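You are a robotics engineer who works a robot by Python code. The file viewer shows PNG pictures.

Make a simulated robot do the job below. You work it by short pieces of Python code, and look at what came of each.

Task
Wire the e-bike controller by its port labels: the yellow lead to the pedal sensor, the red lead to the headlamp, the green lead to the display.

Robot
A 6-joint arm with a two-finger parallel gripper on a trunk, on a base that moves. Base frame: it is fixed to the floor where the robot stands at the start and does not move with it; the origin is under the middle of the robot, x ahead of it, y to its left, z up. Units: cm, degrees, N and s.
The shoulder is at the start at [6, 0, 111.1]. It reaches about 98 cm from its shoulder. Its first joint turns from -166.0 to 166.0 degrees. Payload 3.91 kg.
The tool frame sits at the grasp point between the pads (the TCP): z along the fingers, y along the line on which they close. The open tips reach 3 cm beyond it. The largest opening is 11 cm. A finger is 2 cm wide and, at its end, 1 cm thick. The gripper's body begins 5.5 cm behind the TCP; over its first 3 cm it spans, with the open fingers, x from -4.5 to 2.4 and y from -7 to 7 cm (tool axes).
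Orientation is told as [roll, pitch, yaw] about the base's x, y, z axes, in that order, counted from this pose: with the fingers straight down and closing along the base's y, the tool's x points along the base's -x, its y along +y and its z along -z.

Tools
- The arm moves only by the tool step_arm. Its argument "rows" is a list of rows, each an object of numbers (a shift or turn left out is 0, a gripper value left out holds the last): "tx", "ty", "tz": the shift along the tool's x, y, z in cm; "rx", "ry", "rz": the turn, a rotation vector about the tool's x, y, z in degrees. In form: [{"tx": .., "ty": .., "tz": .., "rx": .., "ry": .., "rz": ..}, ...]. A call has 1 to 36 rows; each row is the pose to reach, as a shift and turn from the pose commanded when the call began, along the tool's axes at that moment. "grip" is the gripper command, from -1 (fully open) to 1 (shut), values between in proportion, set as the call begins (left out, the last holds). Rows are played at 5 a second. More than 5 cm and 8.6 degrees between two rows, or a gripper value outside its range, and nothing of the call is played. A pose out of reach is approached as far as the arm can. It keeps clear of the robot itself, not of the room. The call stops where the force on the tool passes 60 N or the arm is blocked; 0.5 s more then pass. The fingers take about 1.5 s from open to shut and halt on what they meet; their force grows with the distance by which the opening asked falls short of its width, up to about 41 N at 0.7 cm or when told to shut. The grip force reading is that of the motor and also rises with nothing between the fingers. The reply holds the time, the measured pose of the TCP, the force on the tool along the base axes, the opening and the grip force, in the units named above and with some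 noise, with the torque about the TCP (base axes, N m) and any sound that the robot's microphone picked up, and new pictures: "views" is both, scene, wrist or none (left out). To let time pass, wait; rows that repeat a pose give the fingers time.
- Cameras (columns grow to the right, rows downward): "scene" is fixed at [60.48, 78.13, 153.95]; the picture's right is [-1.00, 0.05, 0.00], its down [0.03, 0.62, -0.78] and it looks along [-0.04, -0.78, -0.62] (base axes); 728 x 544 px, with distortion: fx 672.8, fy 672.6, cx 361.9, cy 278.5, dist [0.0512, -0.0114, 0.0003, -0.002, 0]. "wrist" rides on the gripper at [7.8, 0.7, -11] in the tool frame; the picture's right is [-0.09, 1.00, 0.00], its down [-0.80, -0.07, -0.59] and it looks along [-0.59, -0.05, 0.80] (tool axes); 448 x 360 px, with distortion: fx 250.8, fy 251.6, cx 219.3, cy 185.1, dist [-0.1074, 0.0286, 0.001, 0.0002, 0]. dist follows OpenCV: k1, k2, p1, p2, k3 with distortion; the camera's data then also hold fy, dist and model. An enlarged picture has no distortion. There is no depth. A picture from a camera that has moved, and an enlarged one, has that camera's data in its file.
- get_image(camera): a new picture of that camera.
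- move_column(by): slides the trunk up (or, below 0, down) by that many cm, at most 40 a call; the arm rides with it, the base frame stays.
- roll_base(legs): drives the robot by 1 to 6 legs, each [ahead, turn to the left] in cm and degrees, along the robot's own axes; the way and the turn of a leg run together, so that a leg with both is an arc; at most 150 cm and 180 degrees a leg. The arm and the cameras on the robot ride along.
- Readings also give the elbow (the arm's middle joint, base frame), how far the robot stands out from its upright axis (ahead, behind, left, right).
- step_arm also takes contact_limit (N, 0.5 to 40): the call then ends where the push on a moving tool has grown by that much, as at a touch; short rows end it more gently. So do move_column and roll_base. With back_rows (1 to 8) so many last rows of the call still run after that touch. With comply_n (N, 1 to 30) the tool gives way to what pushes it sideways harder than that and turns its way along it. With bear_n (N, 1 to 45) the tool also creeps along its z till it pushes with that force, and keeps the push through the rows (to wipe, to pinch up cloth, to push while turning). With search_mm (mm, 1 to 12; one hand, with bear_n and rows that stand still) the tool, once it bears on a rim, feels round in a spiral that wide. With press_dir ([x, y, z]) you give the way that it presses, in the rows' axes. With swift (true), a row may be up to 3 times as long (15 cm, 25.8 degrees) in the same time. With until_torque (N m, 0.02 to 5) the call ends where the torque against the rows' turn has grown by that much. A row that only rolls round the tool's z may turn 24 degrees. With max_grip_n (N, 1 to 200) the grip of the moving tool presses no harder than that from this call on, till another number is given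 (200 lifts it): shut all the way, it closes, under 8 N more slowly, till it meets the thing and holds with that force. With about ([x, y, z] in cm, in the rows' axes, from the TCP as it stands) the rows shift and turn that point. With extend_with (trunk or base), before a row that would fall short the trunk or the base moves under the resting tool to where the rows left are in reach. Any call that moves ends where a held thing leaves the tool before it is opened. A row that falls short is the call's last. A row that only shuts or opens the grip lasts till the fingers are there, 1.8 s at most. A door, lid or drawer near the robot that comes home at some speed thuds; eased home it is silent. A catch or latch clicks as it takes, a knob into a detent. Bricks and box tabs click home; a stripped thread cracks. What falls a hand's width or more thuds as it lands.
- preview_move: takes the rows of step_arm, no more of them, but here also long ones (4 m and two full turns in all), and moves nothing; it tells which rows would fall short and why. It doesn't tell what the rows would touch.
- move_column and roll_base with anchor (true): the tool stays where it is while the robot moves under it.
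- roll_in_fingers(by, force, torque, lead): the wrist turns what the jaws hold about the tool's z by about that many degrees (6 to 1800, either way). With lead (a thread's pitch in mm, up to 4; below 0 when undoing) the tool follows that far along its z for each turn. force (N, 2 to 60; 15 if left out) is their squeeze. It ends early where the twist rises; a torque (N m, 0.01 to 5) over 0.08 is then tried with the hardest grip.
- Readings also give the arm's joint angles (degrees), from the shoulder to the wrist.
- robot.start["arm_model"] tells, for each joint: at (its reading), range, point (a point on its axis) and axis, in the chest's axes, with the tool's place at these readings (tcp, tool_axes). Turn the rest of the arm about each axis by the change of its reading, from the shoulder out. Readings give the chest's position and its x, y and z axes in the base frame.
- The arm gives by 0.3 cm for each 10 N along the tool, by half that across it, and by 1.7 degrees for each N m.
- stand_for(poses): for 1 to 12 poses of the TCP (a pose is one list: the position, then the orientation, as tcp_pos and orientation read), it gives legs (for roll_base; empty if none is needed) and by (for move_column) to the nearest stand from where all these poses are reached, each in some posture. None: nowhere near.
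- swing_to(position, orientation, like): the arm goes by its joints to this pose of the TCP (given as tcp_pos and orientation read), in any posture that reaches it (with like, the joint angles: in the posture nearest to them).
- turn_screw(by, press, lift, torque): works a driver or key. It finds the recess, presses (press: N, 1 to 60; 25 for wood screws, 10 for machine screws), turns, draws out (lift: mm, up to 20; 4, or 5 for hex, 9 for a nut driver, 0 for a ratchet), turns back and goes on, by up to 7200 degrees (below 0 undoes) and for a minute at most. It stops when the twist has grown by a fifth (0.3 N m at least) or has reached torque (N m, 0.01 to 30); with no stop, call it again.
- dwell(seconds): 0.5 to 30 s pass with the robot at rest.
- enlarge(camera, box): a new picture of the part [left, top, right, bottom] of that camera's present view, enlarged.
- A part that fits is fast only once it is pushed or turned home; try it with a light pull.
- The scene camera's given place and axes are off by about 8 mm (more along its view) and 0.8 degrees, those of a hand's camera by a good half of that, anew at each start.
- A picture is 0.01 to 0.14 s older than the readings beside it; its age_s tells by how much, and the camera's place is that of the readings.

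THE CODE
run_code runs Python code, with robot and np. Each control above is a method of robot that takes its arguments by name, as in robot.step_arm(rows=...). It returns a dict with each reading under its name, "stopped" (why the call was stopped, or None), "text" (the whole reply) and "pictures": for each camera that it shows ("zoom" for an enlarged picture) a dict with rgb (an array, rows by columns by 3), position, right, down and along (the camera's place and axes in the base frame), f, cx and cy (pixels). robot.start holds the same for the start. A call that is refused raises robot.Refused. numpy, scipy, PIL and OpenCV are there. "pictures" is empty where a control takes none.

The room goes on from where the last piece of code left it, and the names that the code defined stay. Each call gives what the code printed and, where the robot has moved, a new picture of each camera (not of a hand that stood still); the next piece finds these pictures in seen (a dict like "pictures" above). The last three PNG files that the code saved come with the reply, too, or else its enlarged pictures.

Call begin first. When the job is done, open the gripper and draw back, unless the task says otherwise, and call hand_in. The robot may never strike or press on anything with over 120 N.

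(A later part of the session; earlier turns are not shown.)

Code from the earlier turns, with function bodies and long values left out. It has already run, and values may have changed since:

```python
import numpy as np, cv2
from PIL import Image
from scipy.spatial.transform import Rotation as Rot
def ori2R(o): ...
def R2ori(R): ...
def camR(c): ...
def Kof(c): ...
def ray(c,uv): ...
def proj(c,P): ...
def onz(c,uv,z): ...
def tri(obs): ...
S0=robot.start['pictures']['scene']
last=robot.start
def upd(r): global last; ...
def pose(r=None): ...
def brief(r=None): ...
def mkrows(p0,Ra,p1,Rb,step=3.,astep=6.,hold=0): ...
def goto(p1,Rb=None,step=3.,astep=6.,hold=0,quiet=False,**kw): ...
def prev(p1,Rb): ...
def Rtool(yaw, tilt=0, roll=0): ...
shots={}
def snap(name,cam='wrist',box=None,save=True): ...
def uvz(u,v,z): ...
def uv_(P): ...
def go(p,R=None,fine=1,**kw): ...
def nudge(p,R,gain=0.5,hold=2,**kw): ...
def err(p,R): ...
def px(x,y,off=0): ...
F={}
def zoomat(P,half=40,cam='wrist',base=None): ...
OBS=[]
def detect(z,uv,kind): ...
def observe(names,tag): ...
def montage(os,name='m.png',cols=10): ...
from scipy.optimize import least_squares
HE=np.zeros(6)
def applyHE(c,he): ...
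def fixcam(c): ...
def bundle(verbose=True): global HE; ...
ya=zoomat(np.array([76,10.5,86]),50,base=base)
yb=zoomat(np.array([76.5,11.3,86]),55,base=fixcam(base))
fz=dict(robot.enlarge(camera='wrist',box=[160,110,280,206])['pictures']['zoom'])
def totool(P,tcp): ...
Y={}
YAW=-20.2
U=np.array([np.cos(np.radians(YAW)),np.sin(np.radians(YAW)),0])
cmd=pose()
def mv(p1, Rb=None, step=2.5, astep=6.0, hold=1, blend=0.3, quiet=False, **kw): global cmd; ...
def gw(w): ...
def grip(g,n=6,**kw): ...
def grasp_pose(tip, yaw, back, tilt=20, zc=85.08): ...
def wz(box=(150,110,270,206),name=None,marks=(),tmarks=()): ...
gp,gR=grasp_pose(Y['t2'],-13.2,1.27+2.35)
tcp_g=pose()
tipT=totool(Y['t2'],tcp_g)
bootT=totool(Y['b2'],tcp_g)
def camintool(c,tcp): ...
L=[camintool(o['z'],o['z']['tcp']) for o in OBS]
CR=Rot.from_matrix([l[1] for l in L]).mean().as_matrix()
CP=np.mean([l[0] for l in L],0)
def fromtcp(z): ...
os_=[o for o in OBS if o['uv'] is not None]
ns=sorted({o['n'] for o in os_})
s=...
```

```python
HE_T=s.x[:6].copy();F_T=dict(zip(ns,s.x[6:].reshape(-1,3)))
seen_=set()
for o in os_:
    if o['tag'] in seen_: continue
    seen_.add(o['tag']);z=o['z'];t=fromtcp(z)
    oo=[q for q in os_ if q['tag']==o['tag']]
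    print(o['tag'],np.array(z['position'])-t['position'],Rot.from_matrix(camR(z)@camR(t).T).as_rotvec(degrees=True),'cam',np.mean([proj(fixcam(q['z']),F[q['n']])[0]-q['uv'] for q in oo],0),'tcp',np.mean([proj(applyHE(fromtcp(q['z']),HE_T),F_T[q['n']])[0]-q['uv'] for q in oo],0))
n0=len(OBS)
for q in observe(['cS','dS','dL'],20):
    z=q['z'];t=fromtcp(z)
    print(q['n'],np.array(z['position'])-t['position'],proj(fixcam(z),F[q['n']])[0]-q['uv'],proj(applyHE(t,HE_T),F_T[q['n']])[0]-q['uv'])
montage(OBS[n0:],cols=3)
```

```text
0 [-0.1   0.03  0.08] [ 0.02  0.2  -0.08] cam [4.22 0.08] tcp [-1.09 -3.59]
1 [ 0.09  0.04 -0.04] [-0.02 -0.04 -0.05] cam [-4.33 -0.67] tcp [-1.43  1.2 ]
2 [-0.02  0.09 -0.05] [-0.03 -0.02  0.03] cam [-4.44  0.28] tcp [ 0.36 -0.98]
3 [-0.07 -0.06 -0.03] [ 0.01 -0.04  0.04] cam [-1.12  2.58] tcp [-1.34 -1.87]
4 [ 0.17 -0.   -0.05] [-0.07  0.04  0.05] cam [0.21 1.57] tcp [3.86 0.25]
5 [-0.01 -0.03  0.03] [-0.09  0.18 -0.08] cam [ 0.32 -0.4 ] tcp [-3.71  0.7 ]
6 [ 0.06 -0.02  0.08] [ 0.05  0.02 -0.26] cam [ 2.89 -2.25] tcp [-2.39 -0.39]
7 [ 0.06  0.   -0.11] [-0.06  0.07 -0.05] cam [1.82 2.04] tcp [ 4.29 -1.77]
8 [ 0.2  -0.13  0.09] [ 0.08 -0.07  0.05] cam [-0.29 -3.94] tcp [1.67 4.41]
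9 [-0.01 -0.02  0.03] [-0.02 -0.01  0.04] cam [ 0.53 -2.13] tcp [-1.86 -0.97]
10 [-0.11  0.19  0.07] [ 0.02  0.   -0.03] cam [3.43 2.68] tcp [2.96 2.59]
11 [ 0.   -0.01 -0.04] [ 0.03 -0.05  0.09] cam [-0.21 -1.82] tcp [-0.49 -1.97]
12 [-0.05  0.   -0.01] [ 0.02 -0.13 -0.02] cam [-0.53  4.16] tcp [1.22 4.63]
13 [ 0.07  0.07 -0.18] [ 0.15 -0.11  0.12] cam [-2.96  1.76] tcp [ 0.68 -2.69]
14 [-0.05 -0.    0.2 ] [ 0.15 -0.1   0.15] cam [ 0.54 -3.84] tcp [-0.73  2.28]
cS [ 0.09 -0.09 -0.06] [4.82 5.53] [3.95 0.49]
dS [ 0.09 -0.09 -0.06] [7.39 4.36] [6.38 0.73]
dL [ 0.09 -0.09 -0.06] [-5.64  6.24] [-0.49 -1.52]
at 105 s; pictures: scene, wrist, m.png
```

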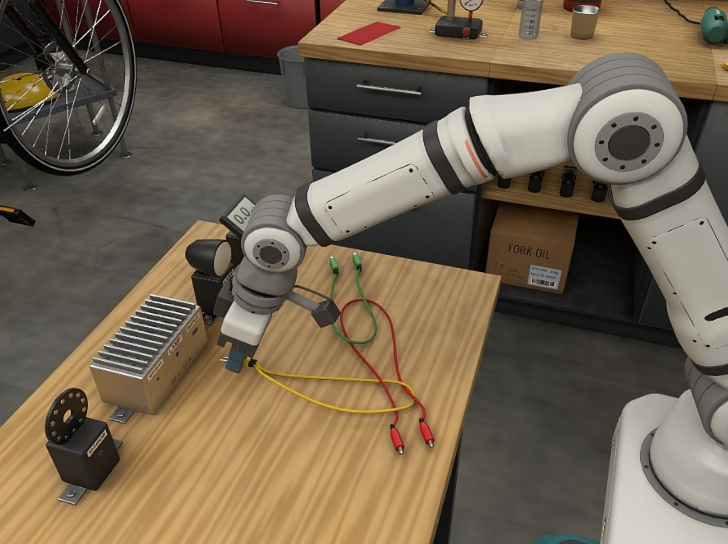

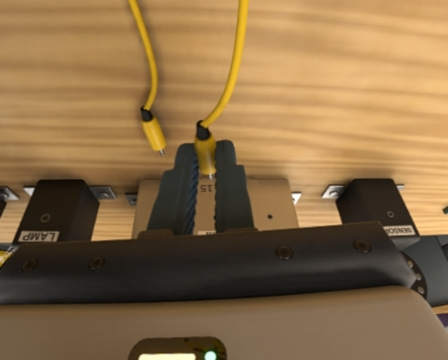

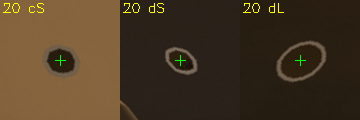

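```python
def fuse(z):
    t=fromtcp(z);d=dict(z);d['position']=(np.array(z['position'])+t['position'])/2
    M=Rot.from_matrix([camR(z),camR(t)]).mean().as_matrix();d['right'],d['down'],d['along']=M[:,0],M[:,1],M[:,2]
    Rt=M@CR.T;d['tcp']=(d['position']-Rt@CP,Rt);return d
os_=[o for o in OBS if o['uv'] is not None];zs=[fuse(o['z']) for o in os_]
def res(x):
    P=dict(zip(ns,x[6:].reshape(-1,3)));return np.concatenate([proj(applyHE(z,x[:6]),P[o['n']])[0]-o['uv'] for z,o in zip(zs,os_)])
s=least_squares(res,np.r_[HE,np.concatenate([F[n] for n in ns])]);print(np.sqrt(np.mean(s.fun**2)),s.x[:6])
HE=s.x[:6]
for n,P in zip(ns,s.x[6:].reshape(-1,3)): F[n]=P;print(n,P,uv_(P))
def fixcam(c):
    c=dict(c);c.setdefault('tcp',pose());return applyHE(fuse(c),HE)
zf=fixcam(fz);o,d=ray(zf,px(338,240));oT=totool(o,zf['tcp']);dT=zf['tcp'][1].T@d;print('seam',oT+dT*(3-oT[2])/dT[2])
A,B=fixcam(ya),fixcam(yb)
for n,a,b in [('t1',(331,580),(637,497)),('b1',(220,234),(262,489)),('t2',(648,521),(693,220)),('b2',(571,159),(272,208))]:
    P,e=tri([(A,px(*a)),(B,px(*b))]);Y[n]=P;print(n,P,e)
# scene camera: points read from the first enlarged pictures
def zc(f,cx,cy): 
    d={k:S0[k] for k in ('position','right','down','along')};d.update(f=f,cx=cx,cy=cy);return d
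z2=zc(2294.1,1145.1,-5.1);z3=zc(2437.8,803.4,338.2);z4=zc(2456.4,1324.0,-329.1)
SO=[(z2,(455,335),F['cS']),(z2,(519,251),F['cL']),(z2,(579,174),F['cD']),(z3,(326,365),F['dL']),(z3,(443,213),F['dD']),(z4,(383,298),F['dS']),(z2,(672,263),Y['t1']),(z2,(638,333),Y['t2'])]
def res(x): return np.r_[np.concatenate([(proj(applyHE(c,x),P)[0]-uv)/1.5 for c,uv,P in SO]),x[:3]/1.0,x[3:]/0.8]
s=least_squares(res,np.zeros(6));SE=s.x;print(SE,s.fun[:16]*1.5)
def fixs(c): return applyHE(c,SE)
```

```text
1.80551452866005 [ 0.62 -0.17  0.26 -0.05  0.54  0.15]
cD [82.16  7.07 89.53] [74.66 35.01 89.53]
cL [83.86 11.58 89.5 ] [74.71 39.83 89.5 ]
cS [85.49 16.1  89.51] [74.68 44.63 89.51]
dD [ 74.32 -13.87  89.67] [74.54 12.65 89.67]
dL [78.42 -2.96 89.56] [74.62 24.3  89.56]
dS [89.7  27.58 89.48] [74.66 56.86 89.48]
seam [0.94 0.11 3.  ]
t1 [78.72  8.48 85.5 ] [0.02 0.02]
b1 [73.77  9.7  85.7 ] [0.01 0.01]
t2 [79.64 12.53 85.49] [0.01 0.01]
b2 [74.67 13.7  85.65] [0.01 0.01]
[-0.01  0.82 -0.46  0.66 -1.    0.18] [ 0.53 -0.88 -0.2  -0.35  0.03 -1.    0.93 -0.13  0.23 -0.03  0.93  1.   -0.96  0.35 -1.73  0.89]
at 105 s; pictures: none, as the robot has not moved
```

```python
YOFF=0.12
def wz(box=(150,110,270,206),name=None,marks=(),tmarks=()):
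    z=dict(robot.enlarge(camera='wrist',box=list(box))['pictures']['zoom']);z=fixcam(z)
    im=np.array(Image.fromarray(z['rgb']).resize((z['rgb'].shape[1]*2,z['rgb'].shape[0]*2),Image.BICUBIC))
    p0,Ra=z['tcp']
    for P,col in [(m,(0,255,0)) for m in marks]+[(p0+Ra@np.array(t,float),(0,255,255)) for t in tmarks]:
        u,v=proj(z,P)[0]*2+0.5
        cv2.drawMarker(im,(int(round(u)),int(round(v))),col,cv2.MARKER_CROSS,12,1)
    if name: Image.fromarray(im).save(name+'.png')
    return z
def sz(P,name=None,half=60,marks=()):
    u,v=proj(fixs(S0),P)[0];hh=half*544/728;u=np.clip(u,half,728-half);v=np.clip(v,hh,544-hh)
    z=fixs(dict(robot.enlarge(camera='scene',box=[float(u-half),float(v-hh),float(u+half),float(v+hh)])['pictures']['zoom']))
    im=z['rgb'].copy()
    for m in marks:
        a,b=proj(z,m)[0];cv2.drawMarker(im,(int(round(a)),int(round(b))),(0,255,0),cv2.MARKER_CROSS,10,1)
    if name: Image.fromarray(im).save(name+'.png')
    return z
def onray_near(z,uv,PT):
    o,d=ray(z,uv);oT=totool(o,z['tcp']);dT=z['tcp'][1].T@d;return oT+dT*((PT-oT)@dT)
z=wz();tipT=onray_near(z,px(457,516),totool(Y['t2'],tcp_g));print(tipT,totool(Y['t2'],tcp_g))
Ri=Rtool(YAW,20)
def tip_to(P,R=None,**kw):
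    R=Ri if R is None else R
    return mv(np.array(P)-R@tipT,R,**kw)
tip_to(F['dS']-4*U+[0,0,1],step=1.5)
tip_to(F['dS']-1.5*U,step=0.8,hold=3)
z=wz((170,140,250,204),'h',marks=[F['dS']],tmarks=[tipT])
tipW=z['tcp'][0]+z['tcp'][1]@tipT;print(uv_(tipW-F['dS']))
s_=sz(F['dS']-2*U,'s',marks=[F['dS'],tipW])
```

```text
[-2.4   0.09  3.82] [-2.51  0.21  3.76]
t 108.1 pos [82.42, 30.25, 93.11] ori [0.0, -20.0, -19.9] F [-0.1, -0.6, 0.4] M [-0.04, -0.01, 0.01] open 1.13 gf 41.2 stop None
t 109.6 pos [84.92, 29.36, 92.36] ori [0.0, -20.1, -20.4] F [-0.2, 0.1, 1.1] M [-0.01, -0.02, -0.04] open 1.13 gf 40.9 stop None
[-1.58  0.06  0.1 ]
at 110 s; pictures: scene, wrist, h.png, s.png
```

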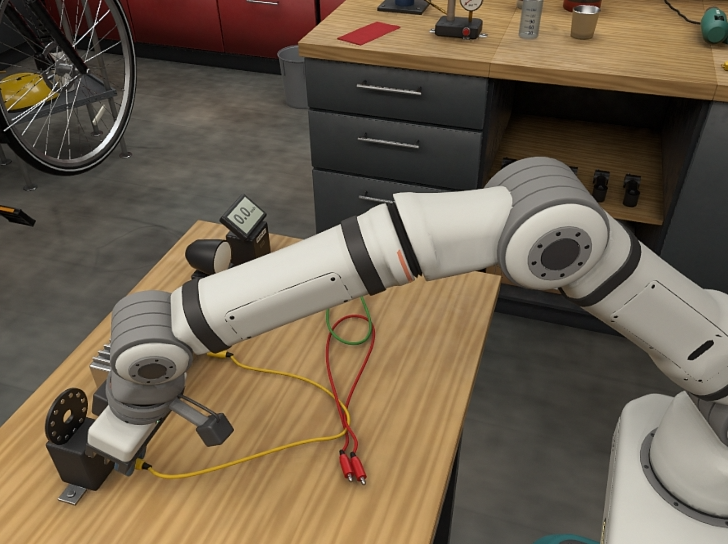

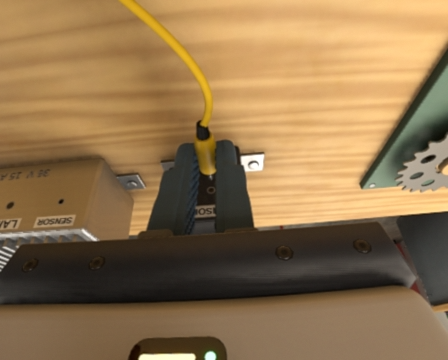

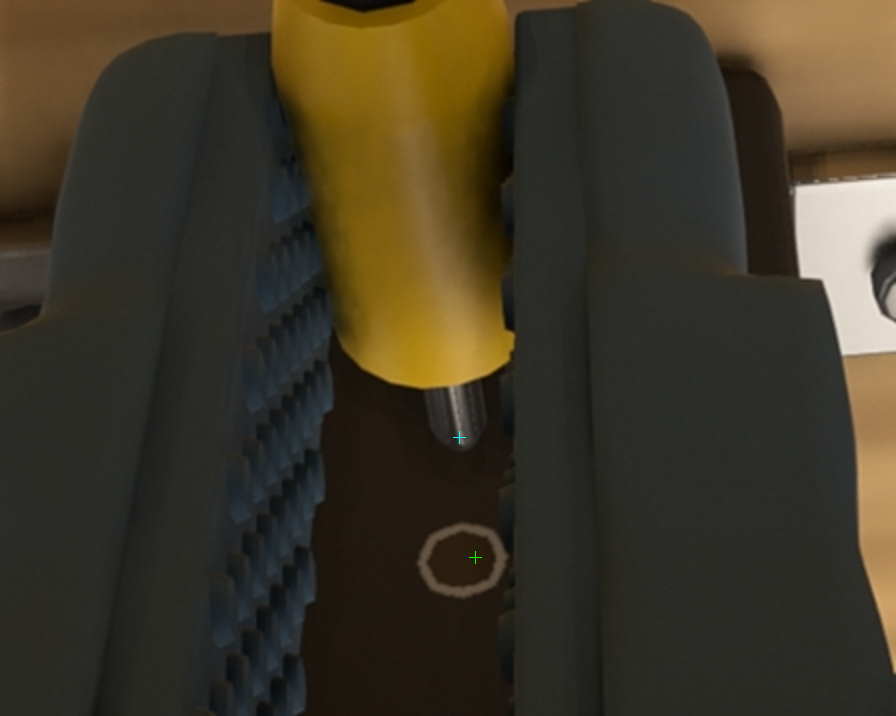

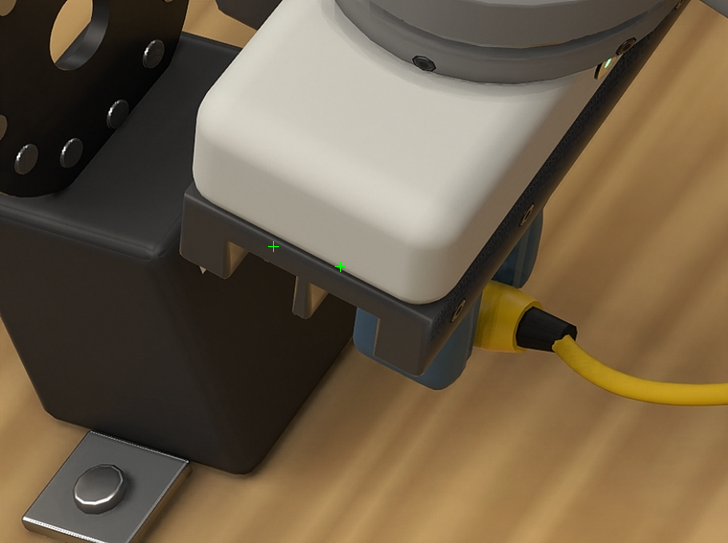

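```python
def onface(z,uv,P):
    o,d=ray(z,uv);return o+d*((P-o)@U)/(d@U)
def portrel(n,name='h',show=True):
    upd(robot.dwell(seconds=0.5))
    z=wz((172,145,247,205),name if show else None,marks=[F[n]],tmarks=[tipT])
    pr=proj(z,F[n])[0];cc=detect(z,pr,n[0])
    tipW=z['tcp'][0]+z['tcp'][1]@tipT
    Pv=F[n] if cc is None else onface(z,cc,F[n])
    print('seen' if cc is not None else 'NOT seen',uv_(Pv-F[n]),'tip-port',uv_(tipW-Pv),'ori',R2ori(z['tcp'][1]))
    return uv_(tipW-Pv),z
def shift(du=0,dv=0,dz=0,**kw):
    kw.setdefault('blend',0);kw.setdefault('step',0.3);kw.setdefault('hold',2)
    return mv(cmd[0]+uvz(du,dv,dz),**kw)
shift(0.8,-0.1,-0.08,contact_limit=4)
e,z=portrel('dS')
```

```text
t 110.8 pos [85.75, 28.96, 92.18] ori [-0.1, -20.0, -20.4] F [-1.1, -0.1, 0.5] M [0.01, 0.02, 0.02] open 1.13 gf 40.6 stop None
NOT seen [0. 0. 0.] tip-port [-0.6   0.   -0.13] ori [ -0.06 -20.01 -20.39]
at 111 s; pictures: scene, wrist, h.png
```

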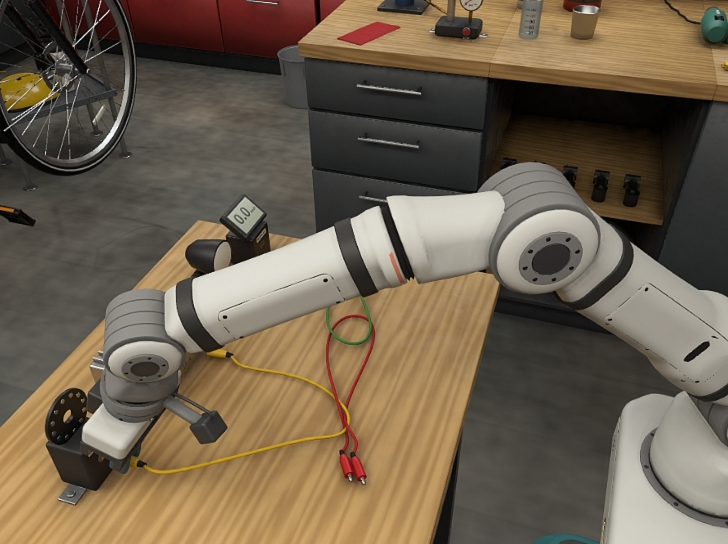

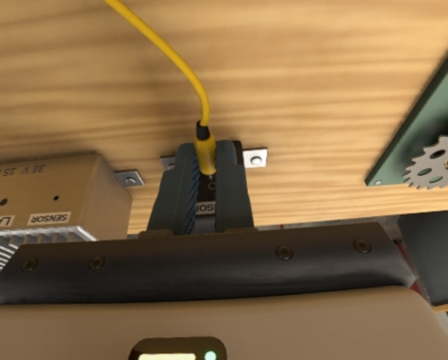

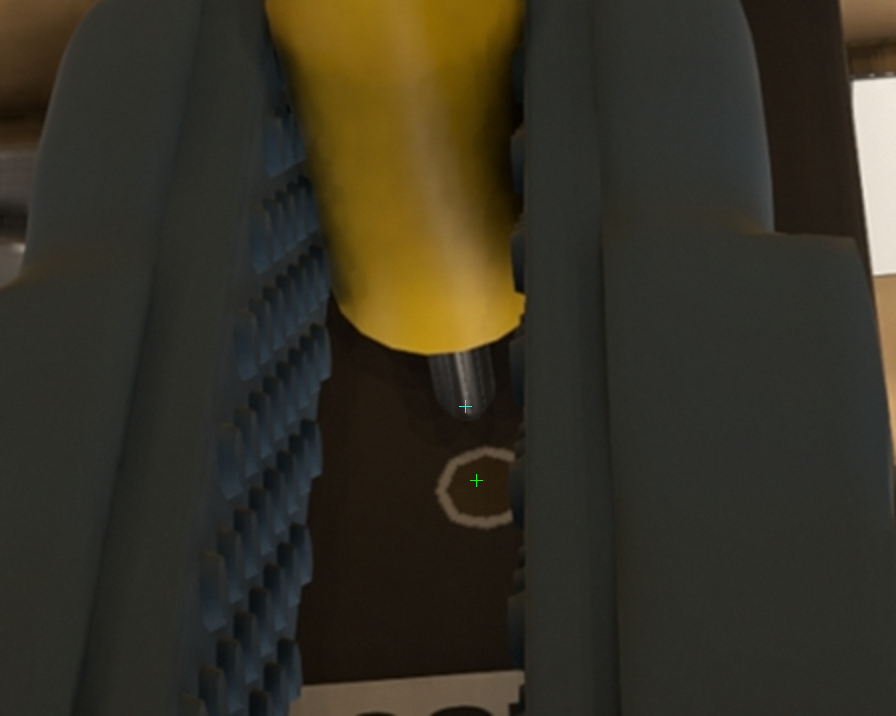

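```python
shift(0.25,0.04,0.12,contact_limit=4)
e,z=portrel('dS','h0')
r=shift(1.0,0,0,step=0.1,contact_limit=6);print(r['text'])
e,z=portrel('dS','h1')
```

```text
t 112.1 pos [85.86, 28.72, 92.13] ori [-0.1, -20.0, -20.4] F [-0.2, -0.9, -0.6] M [0.02, -0.03, 0.01] open 1.13 gf 41.2 stop None
NOT seen [0. 0. 0.] tip-port [-0.33 -0.08 -0.09] ori [ -0.11 -20.02 -20.37]
t 115.4 pos [86.85, 28.4, 92.08] ori [-0.1, -19.8, -20.4] F [-2.0, -0.6, -2.0] M [0.01, 0.13, -0.03] open 1.13 gf 41.1 stop None
t: 115.4
tcp_pos: [86.85, 28.4, 92.08]
orientation: [-0.1, -19.8, -20.4]
wrist_force: [-2.0, -0.6, -2.0]
mean force: [-2.57, 0.15, -2.29]
moment: [0.01, 0.13, -0.03]
opening: 1.13
gripper_force: 41.1
joint angles: [-29.0, 45.5, 0.0, 61.2, -10.5, 55.8, 30.8]
elbow: [44.06, 27.4, 118.47]
joints allow a turn about the tool's z of: [140.0, -200.0]
trunk travel left (down, up): [-35.7, 25.3]
robot x, y, heading: [7.62, 26.13, -23.3]
stands out: [74.5, 26.0, 38.7, 26.3]
chest position: [7.55, 26.44, 93.19]
chest axes: [[0.9192, -0.3937, -0.0003], [0.3937, 0.9192, -0.0001], [0.0003, 0.0, 1.0]]
NOT seen [0. 0. 0.] tip-port [ 0.58 -0.11 -0.16] ori [ -0.12 -19.76 -20.46]
at 116 s; pictures: scene, wrist, h0.png, h1.png
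```

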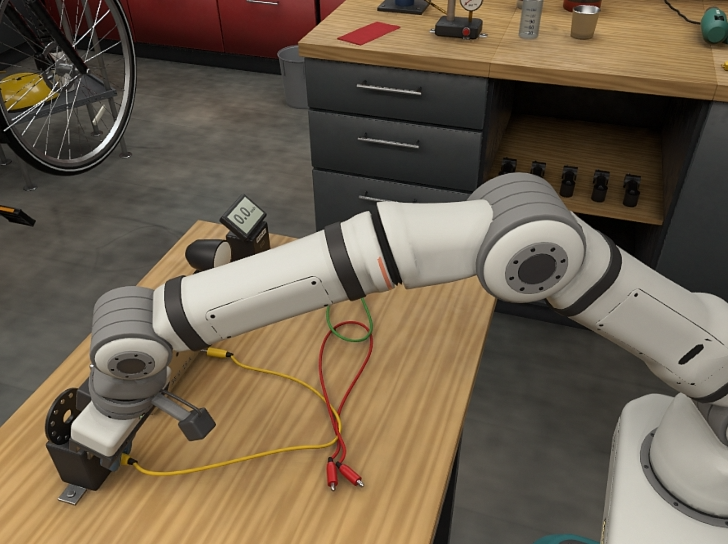

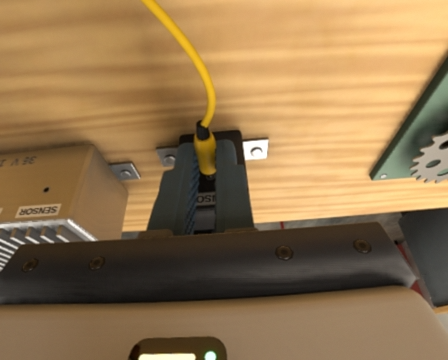

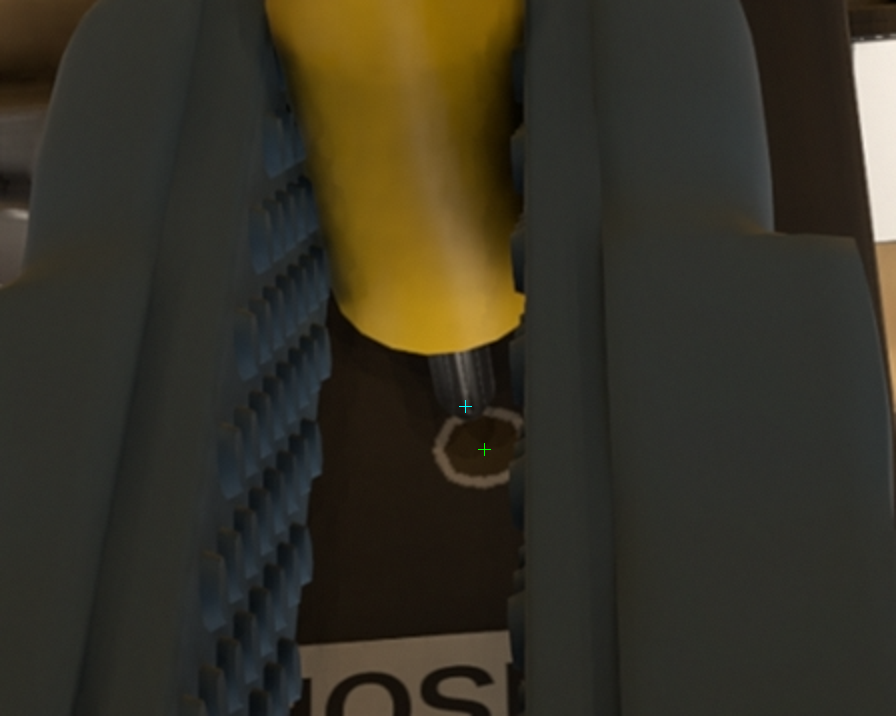

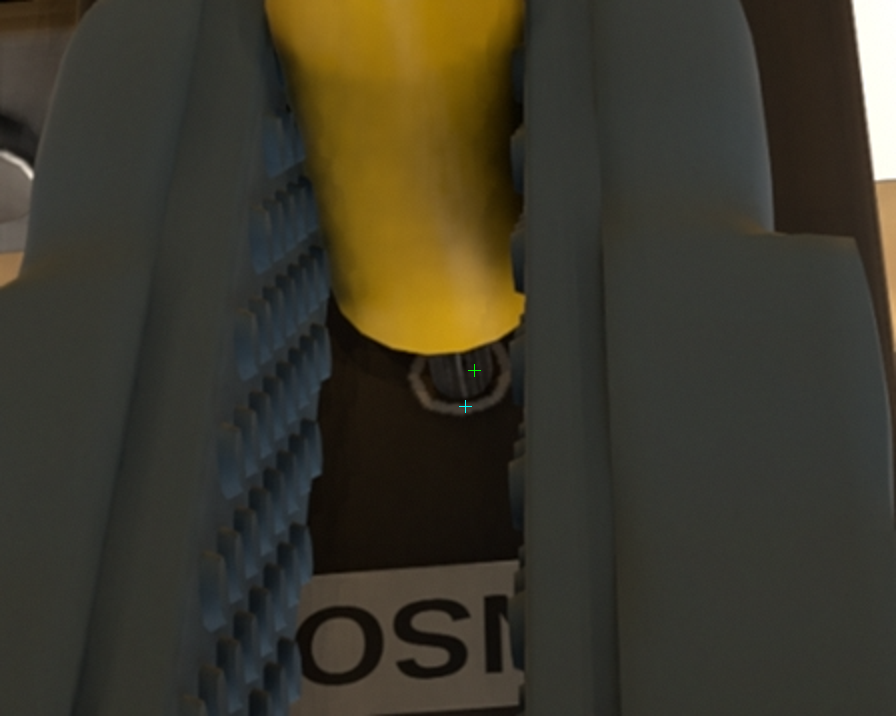

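```python
def sounds(r): 
    return [l for l in r['text'].split('\n') if any(w in l.lower() for w in ('sound','click','heard','thud','snap','crack'))]
def tipnow(n): 
    p,R=pose();return uv_(p+R@tipT-F[n])
def mf(r=None):
    r=r or last;return uv_(np.array(r.get('mean force',r['wrist_force']),float))
def pushin(n,steps,du=0.2,fmax=22,comp=0.012):
    for i in range(steps):
        f=mf()
        r=shift(du,float(np.clip(f[1]*comp,-.06,.06)),float(np.clip(f[2]*comp,-.06,.06)),step=0.12,hold=3,quiet=True,contact_limit=15)
        print('tip',tipnow(n),'F',mf(),'M',r['moment'],sounds(r))
        if r['stopped'] or mf()[0]<-fmax: break
pushin('dS',6,fmax=14)
e,z=portrel('dS','h1')
```

```text
tip [ 0.7  -0.06 -0.13] F [-3.72 -0.22 -2.58] M [0.09, 0.16, 0.02] []
tip [ 1.01 -0.15 -0.11] F [-3.13 -0.28 -2.81] M [0.02, 0.13, 0.01] []
tip [ 0.95 -0.01 -0.18] F [-6.21 -0.23 -1.83] M [0.05, 0.25, 0.0] []
tip [ 1.16 -0.05 -0.13] F [-8.   -1.01 -1.69] M [0.08, 0.22, -0.05] []
tip [ 1.07 -0.03 -0.17] F [-11.1    0.14  -2.32] M [0.1, 0.34, 0.05] []
tip [ 1.43 -0.08 -0.16] F [-8.86 -0.8  -2.85] M [0.08, 0.31, -0.01] ['heard: snap']
NOT seen [0. 0. 0.] tip-port [ 1.53 -0.02 -0.17] ori [ -0.1 -19.2 -20.3]
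at 124 s; pictures: scene, wrist, h1.png
```

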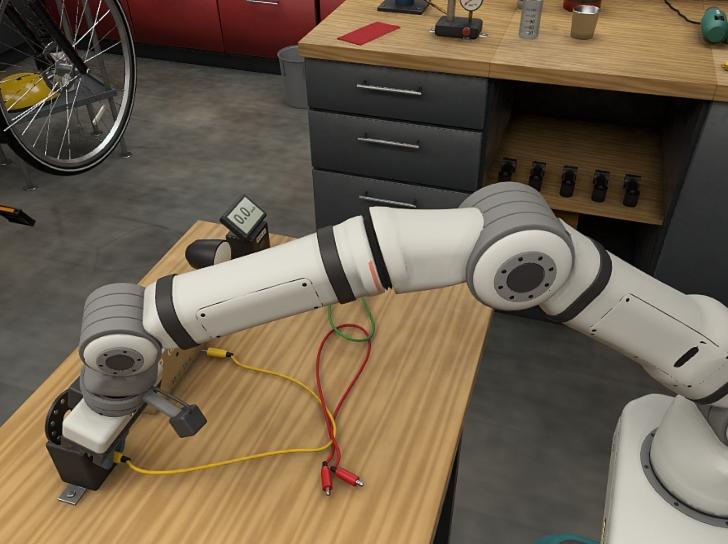

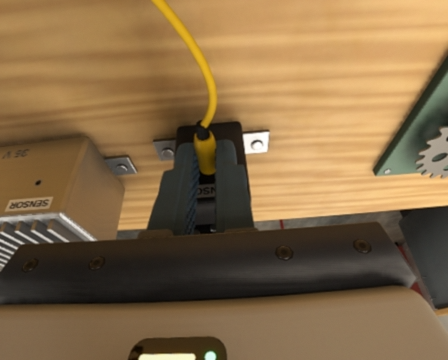

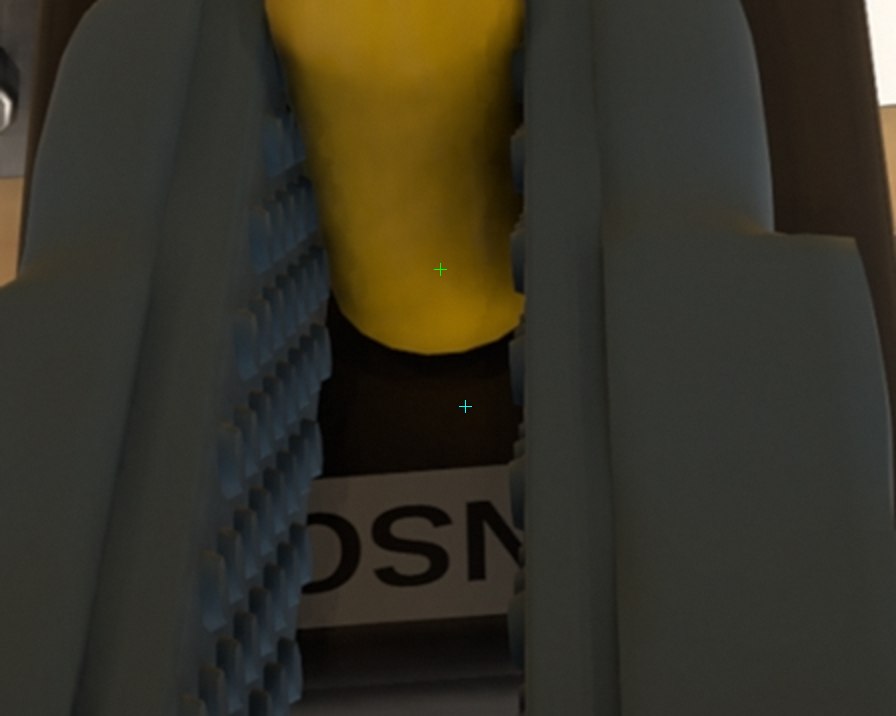

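```python
pushin('dS',2,du=0.15,fmax=14)
def relax_pull(n,pull=2.5):
    for i in range(10):
        f=mf()
        if f[0]>pull: break
        r=shift(-0.15 if f[0]<-4 else -0.08,float(np.clip(f[1]*.012,-.05,.05)),float(np.clip(f[2]*.012,-.05,.05)),hold=3,quiet=True)
        print('tip',tipnow(n),'F',mf(),sounds(r))
relax_pull('dS')
```

```text
tip [ 1.48 -0.13 -0.24] F [-9.17 -0.21 -1.47] M [0.1, 0.27, 0.02] []
tip [ 1.49 -0.13 -0.24] F [-14.81  -0.99  -1.35] M [0.1, 0.39, 0.04] []
tip [ 1.48 -0.14 -0.23] F [-12.06   0.17  -0.85] []
tip [ 1.49 -0.15 -0.22] F [-7.35 -0.5  -1.45] []
tip [ 1.48 -0.14 -0.23] F [-4.95  0.44 -1.13] []
tip [ 1.49 -0.14 -0.22] F [-0.99 -0.1  -0.36] []
tip [ 1.48 -0.15 -0.22] F [2.12 0.8  1.11] []
tip [ 1.48 -0.14 -0.22] F [4.67 1.78 0.9 ] []
at 131 s; pictures: scene, wrist
```

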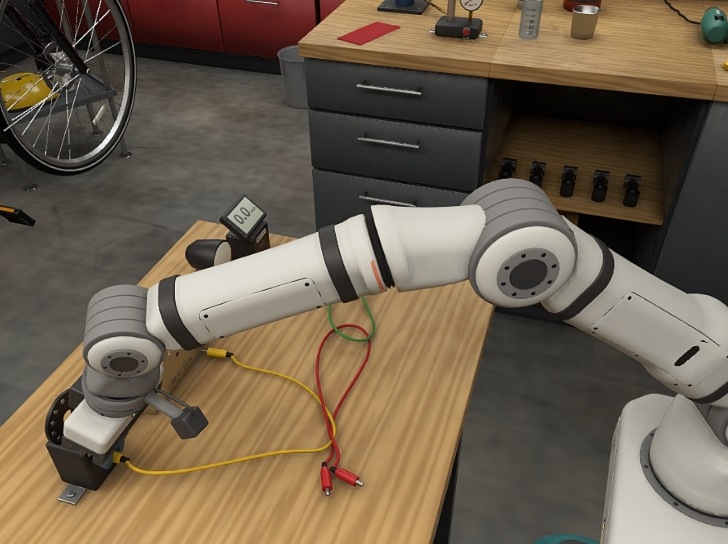

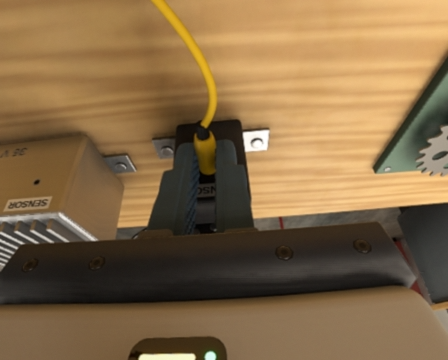

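```python
shift(0.17,0.02,0,hold=3);print(mf())
grip(gw(3.2),5)
cmd=pose()
mv(cmd[0]-cmd[1][:,2]*3.5,step=1,contact_limit=6)
mv(cmd[0]+uvz(-4,0,4))
mv(uvz(62,36,98),Rtool(YAW,0),hold=3)
base=snap('e3',save=False)
s_=sz(F['dS']-2*U,'s')
s_=sz(np.array([62,20,85.]),'s2',half=130)
```

```text
t 132.3 pos [87.66, 28.09, 92.02] ori [-0.1, -20.0, -20.2] F [-1.0, 0.0, 1.5] M [0.0, -0.05, -0.01] open 1.13 gf 40.9 stop None
[0.31 0.39 1.04]
t 133.9 pos [87.81, 28.2, 92.02] ori [-0.1, -20.0, -20.2] F [-1.4, 0.5, 0.8] M [-0.02, 0.0, 0.03] open 3.22 gf 0.1 stop None
t 135.9 pos [86.63, 28.47, 95.32] ori [0.0, -20.0, -20.2] F [-0.1, 0.8, 0.4] M [-0.01, 0.02, 0.0] open 3.22 gf 0.1 stop None
t 137.1 pos [82.85, 30.11, 99.42] ori [-0.1, -20.0, -20.2] F [0.4, 0.6, 0.1] M [0.0, -0.01, -0.03] open 3.22 gf 0.0 stop None
t 139.6 pos [70.72, 11.83, 97.73] ori [0.2, -0.1, -20.2] F [0.1, -0.9, -0.2] M [0.02, 0.02, 0.02] open 3.22 gf 0.1 stop None
at 140 s; pictures: scene, wrist, s.png, s2.png
```

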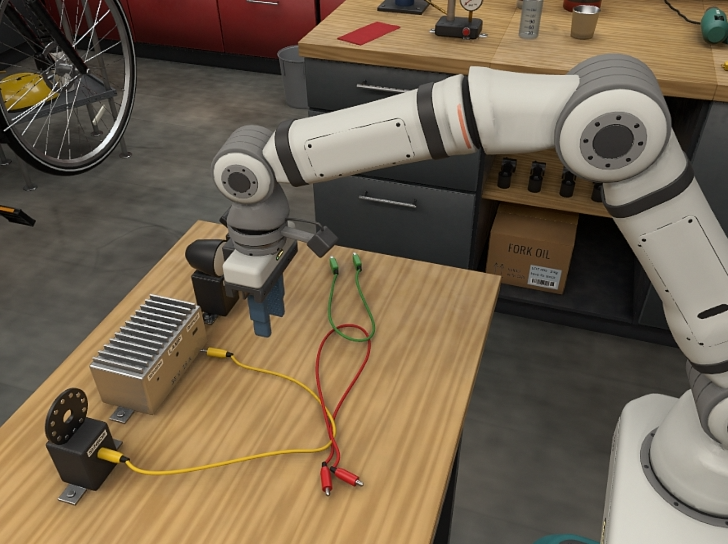

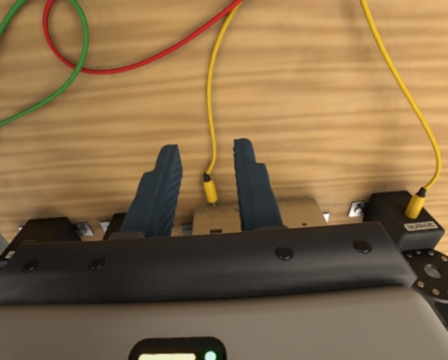

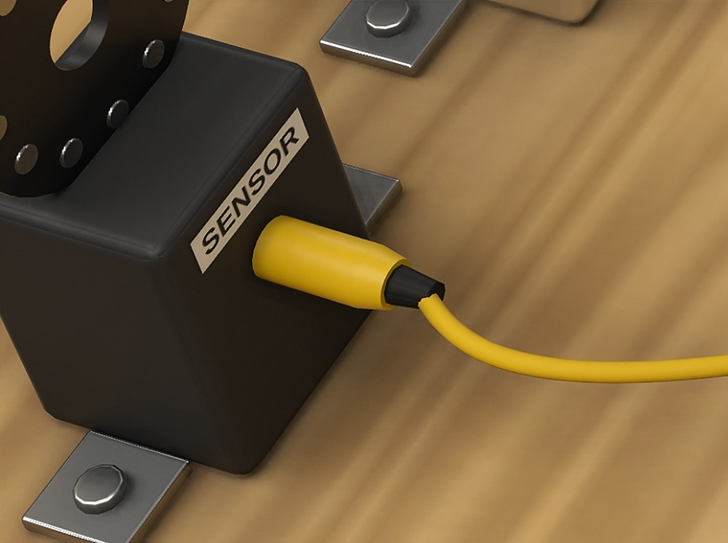

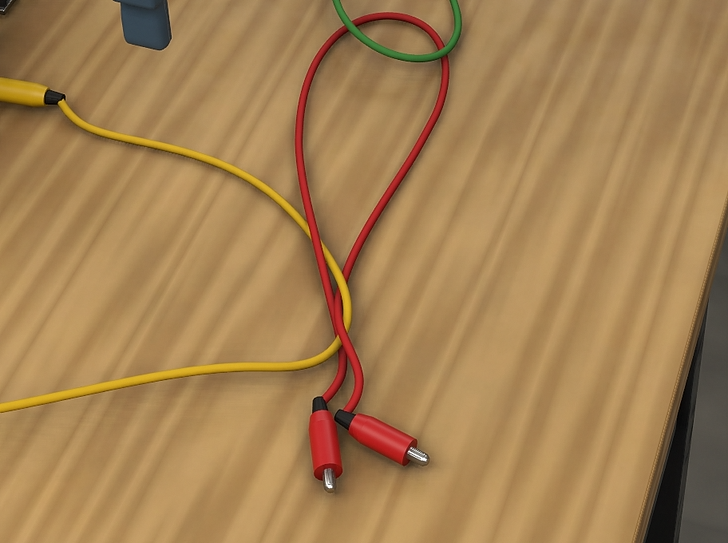

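```python
g0=onz(fixs(S0),(216,352),85.65);print(uv_(g0))
mv(uvz(66,34,94),Rtool(YAW,5),hold=3,grip=gw(4))
upd(robot.dwell(seconds=0.5))
zA=wz((165,130,255,202),'h')
zS=sz(g0,'s')
```

```text
[72.25 34.53 85.65]
t 140.9 pos [73.58, 9.22, 93.98] ori [0.5, -4.8, -20.1] F [-0.3, 0.5, 0.1] M [0.0, -0.01, -0.02] open 4.02 gf 0.1 stop None
at 141 s; pictures: scene, wrist, h.png, s.png
```

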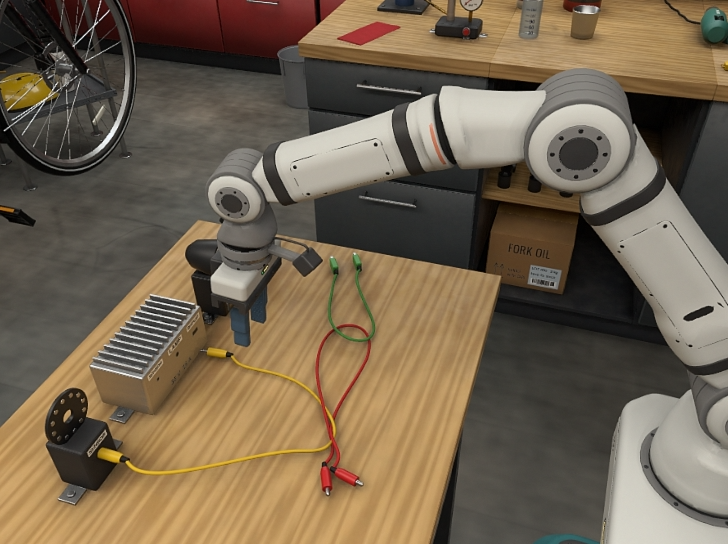

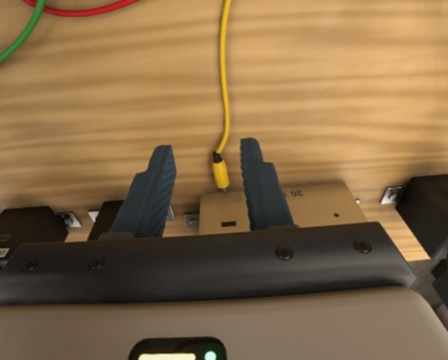

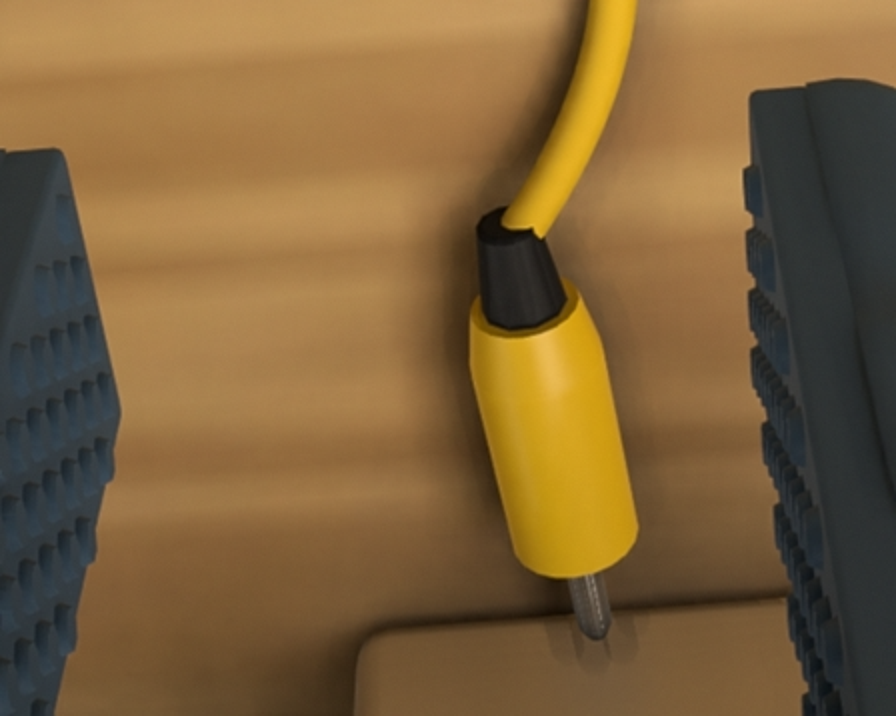

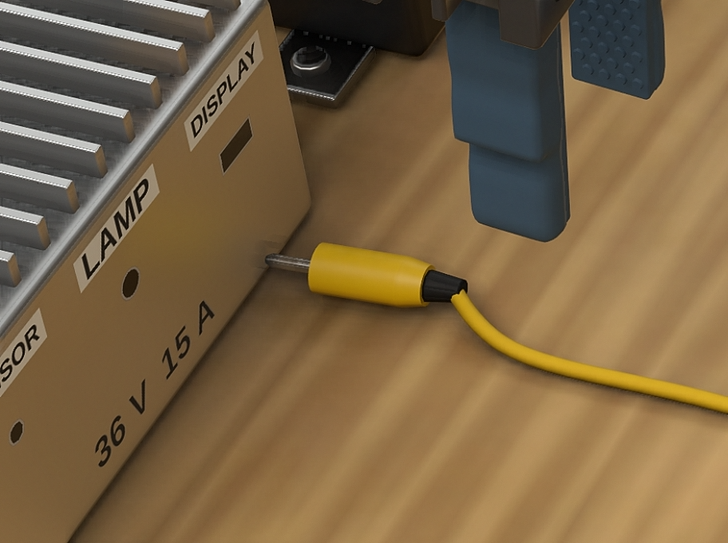

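```python
t1,e=tri([(zA,px(597,634)),(zS,(265,260))]);print(t1,uv_(t1),e)
b1,e=tri([(zA,px(509,226)),(zS,(465,288))]);print(b1,uv_(b1),e)
d=t1-b1;yaw1=np.degrees(np.arctan2(d[1],d[0]));print(yaw1,np.linalg.norm(d))
d1=fixcam(shots['d1']);Z3=fixs(z3)
for n,a,b in [('lens',(268,205),(301,266)),('dispBL',(197,196),(383,203)),('dispBR',(140,199),(459,108))]:
    P,e=tri([(d1,a),(Z3,b)]);print(n,uv_(P),e)
for uv in [(312,200),(282,333)]: print(uv_(onface(Z3,uv,tri([(d1,(268,205)),(Z3,(301,266))])[0])))
print('fin top',uv_(onface(fixs(z2),(402,301),F['cS']-(-0.5)*U)),'ctrl top edge',uv_(onface(fixs(z2),(408,333),F['cS'])))
```

```text
[82.12  6.98 85.67] [74.66 34.9  85.67] [0. 0.]
[77.17  8.34 85.82] [69.54 34.48 85.82] [0. 0.]
-15.43623890683595 5.1381182341237075
lens [75.02 24.38 94.83] [0.09 0.09]
dispBL [75.48 16.31 92.68] [0.19 0.19]
dispBR [74.81  9.42 93.16] [0.17 0.17]
[75.02 22.71 96.92]
[75.02 26.59 92.87]
fin top [75.18 46.32 92.8 ] ctrl top edge [74.68 47.03 91.96]
at 141 s; pictures: none, as the robot has not moved
```

```python
gp,gR=grasp_pose(t1,yaw1,1.27+2.35,zc=85.1)
mv(gp+[0,0,4]-U*1.0,gR,grip=gw(3.2))
mv(gp+[0,0,1.6],gR,step=0.8,hold=2,contact_limit=5)
z=wz((140,90,280,202),'h',marks=[t1,b1],tmarks=[(1,YOFF+1.6,3),(1,YOFF-1.6,3)])
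r=mv(gp,gR,step=0.3,hold=2,contact_limit=5)
if not r['stopped']:
    grip(1,8)
    z=wz();tcp_g=z['tcp'];tipT0=totool(t1,tcp_g);print(tipT0)
    mv(cmd[0]+[0,0,1.5]-U*1.5,step=0.7)
    mv(cmd[0]+[0,0,3]-U*1.5,step=1,hold=2)
    z=wz((172,145,247,205),'h2',tmarks=[tipT0,tipT])
```

```text
t 142.6 pos [77.71, 8.18, 92.43] ori [0.0, -20.0, -15.4] F [0.7, 0.9, 0.5] M [-0.03, 0.0, 0.0] open 3.2 gf 0.0 stop None
t 144.2 pos [78.32, 7.9, 89.96] ori [0.0, -20.0, -15.5] F [0.1, 0.7, 0.4] M [0.01, -0.02, -0.02] open 3.2 gf 0.0 stop None
t 146.1 pos [78.47, 7.95, 88.16] ori [-0.1, -19.9, -15.5] F [-0.7, -0.1, 0.6] M [-0.01, 0.04, -0.02] open 3.2 gf 0.1 stop None
t 148.2 pos [78.48, 7.95, 88.14] ori [-0.1, -19.9, -15.5] F [-0.4, -0.5, -0.4] M [0.0, 0.05, -0.03] open 1.02 gf 40.9 stop None
[-2.66  0.05  3.6 ]
t 149.5 pos [77.06, 8.4, 89.86] ori [-0.1, -19.9, -15.5] F [0.5, -0.5, -0.4] M [-0.01, 0.0, 0.01] open 1.02 gf 41.9 stop None
t 150.7 pos [75.6, 8.83, 92.79] ori [-0.1, -19.9, -15.5] F [0.4, -0.7, 0.5] M [0.01, -0.01, -0.02] open 1.02 gf 41.2 stop None
at 151 s; pictures: scene, wrist, h.png, h2.png
```

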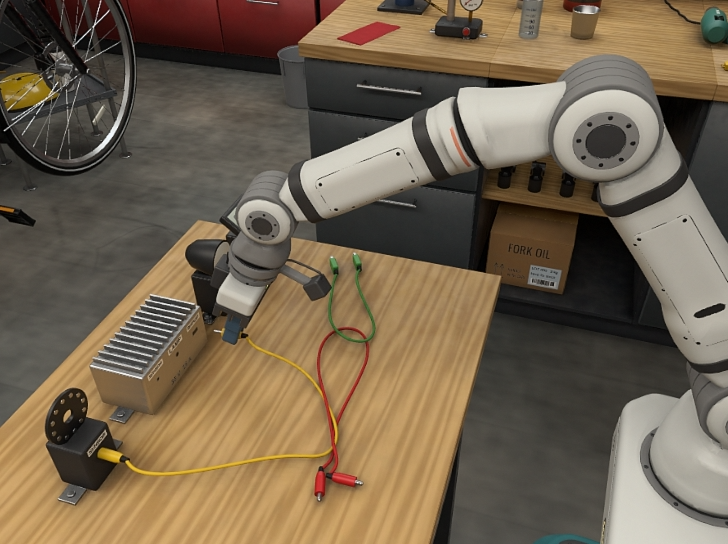

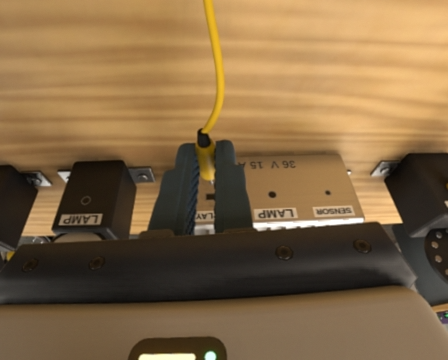

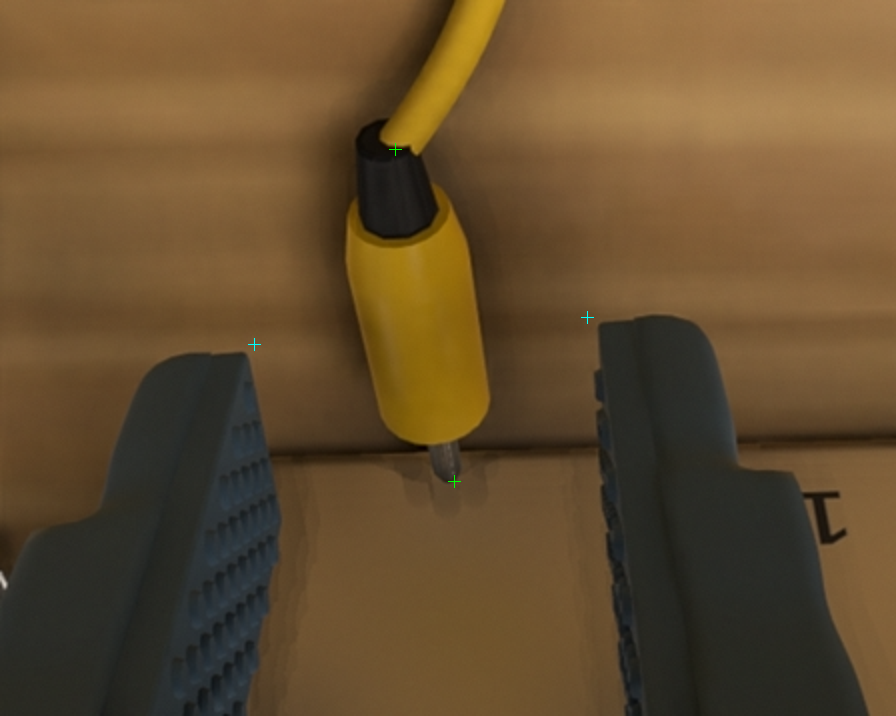

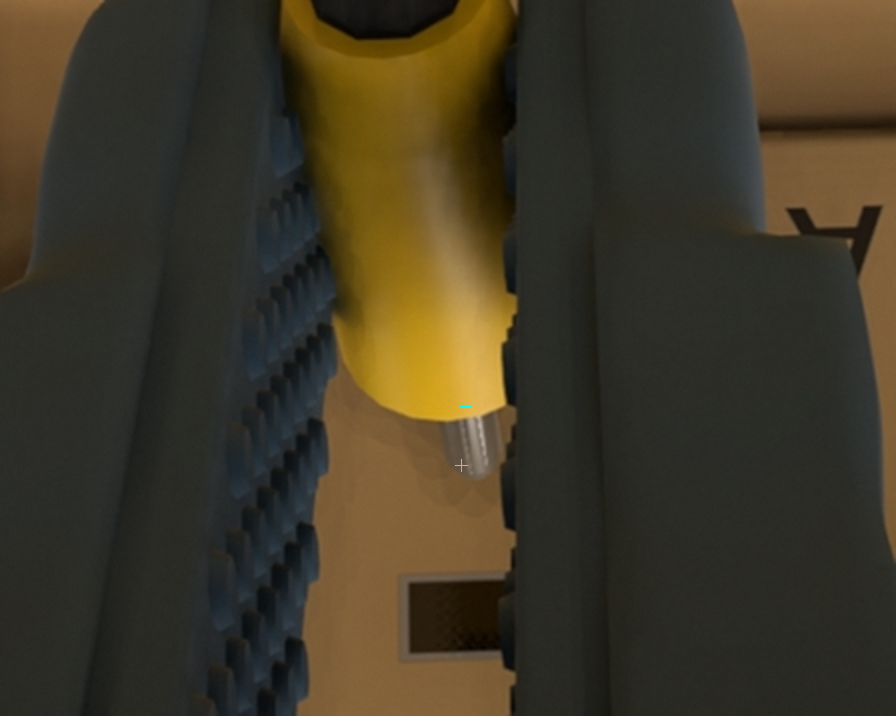

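```python
tipT=onray_near(z,px(475,467),tipT0);print(tipT)
p_,R_=z['tcp'];tw=p_+R_@tipT;ax=R_@gR.T@np.array([np.cos(np.radians(yaw1)),np.sin(np.radians(yaw1)),0])
zS=sz(tw-2*U,'s',marks=[tw,tw-5.07*ax])
```

```text
[-2.68  0.13  3.59]
at 151 s; pictures: s.png
```

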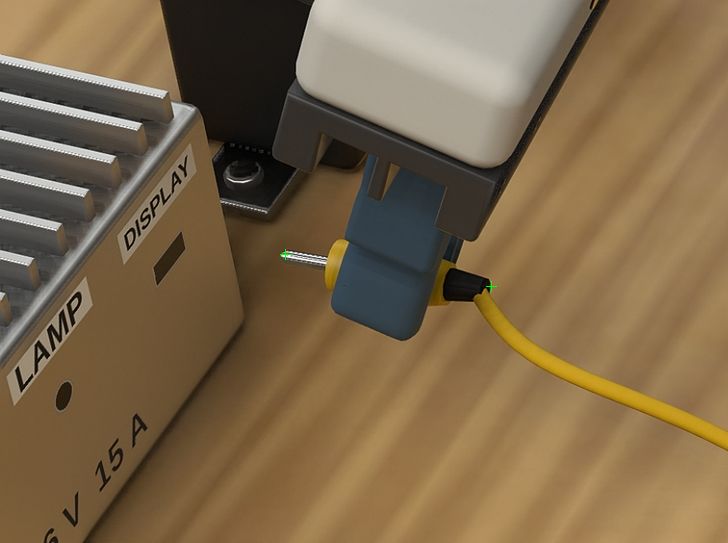

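```python
tip_to(F['cS']-3*U,step=1.5)
tip_to(F['cS']-1.2*U,step=0.6,hold=3,contact_limit=5)
e,z=portrel('cS','h0')
shift(-e[0]-0.5,-e[1]*0.8,-e[2]*0.8,contact_limit=4)
e,z=portrel('cS','h1')
```

```text
t 152.6 pos [79.23, 18.49, 92.04] ori [-0.1, -20.5, -20.1] F [-0.8, -0.5, -0.9] M [0.01, -0.03, 0.0] open 1.02 gf 40.7 stop None
t 154.1 pos [80.89, 17.77, 91.77] ori [-0.2, -20.0, -20.1] F [-0.6, -0.4, -0.4] M [0.02, -0.03, -0.03] open 1.02 gf 40.7 stop None
NOT seen [0. 0. 0.] tip-port [-1.17  0.11 -0.17] ori [ -0.2  -19.93 -20.15]
t 155.8 pos [81.41, 17.35, 92.06] ori [-0.2, -20.0, -20.1] F [0.6, -0.3, 0.1] M [0.02, 0.0, 0.01] open 1.02 gf 40.9 stop None
NOT seen [0. 0. 0.] tip-port [-0.52 -0.11  0.07] ori [ -0.24 -19.91 -20.08]
at 156 s; pictures: scene, wrist, h0.png, h1.png
```

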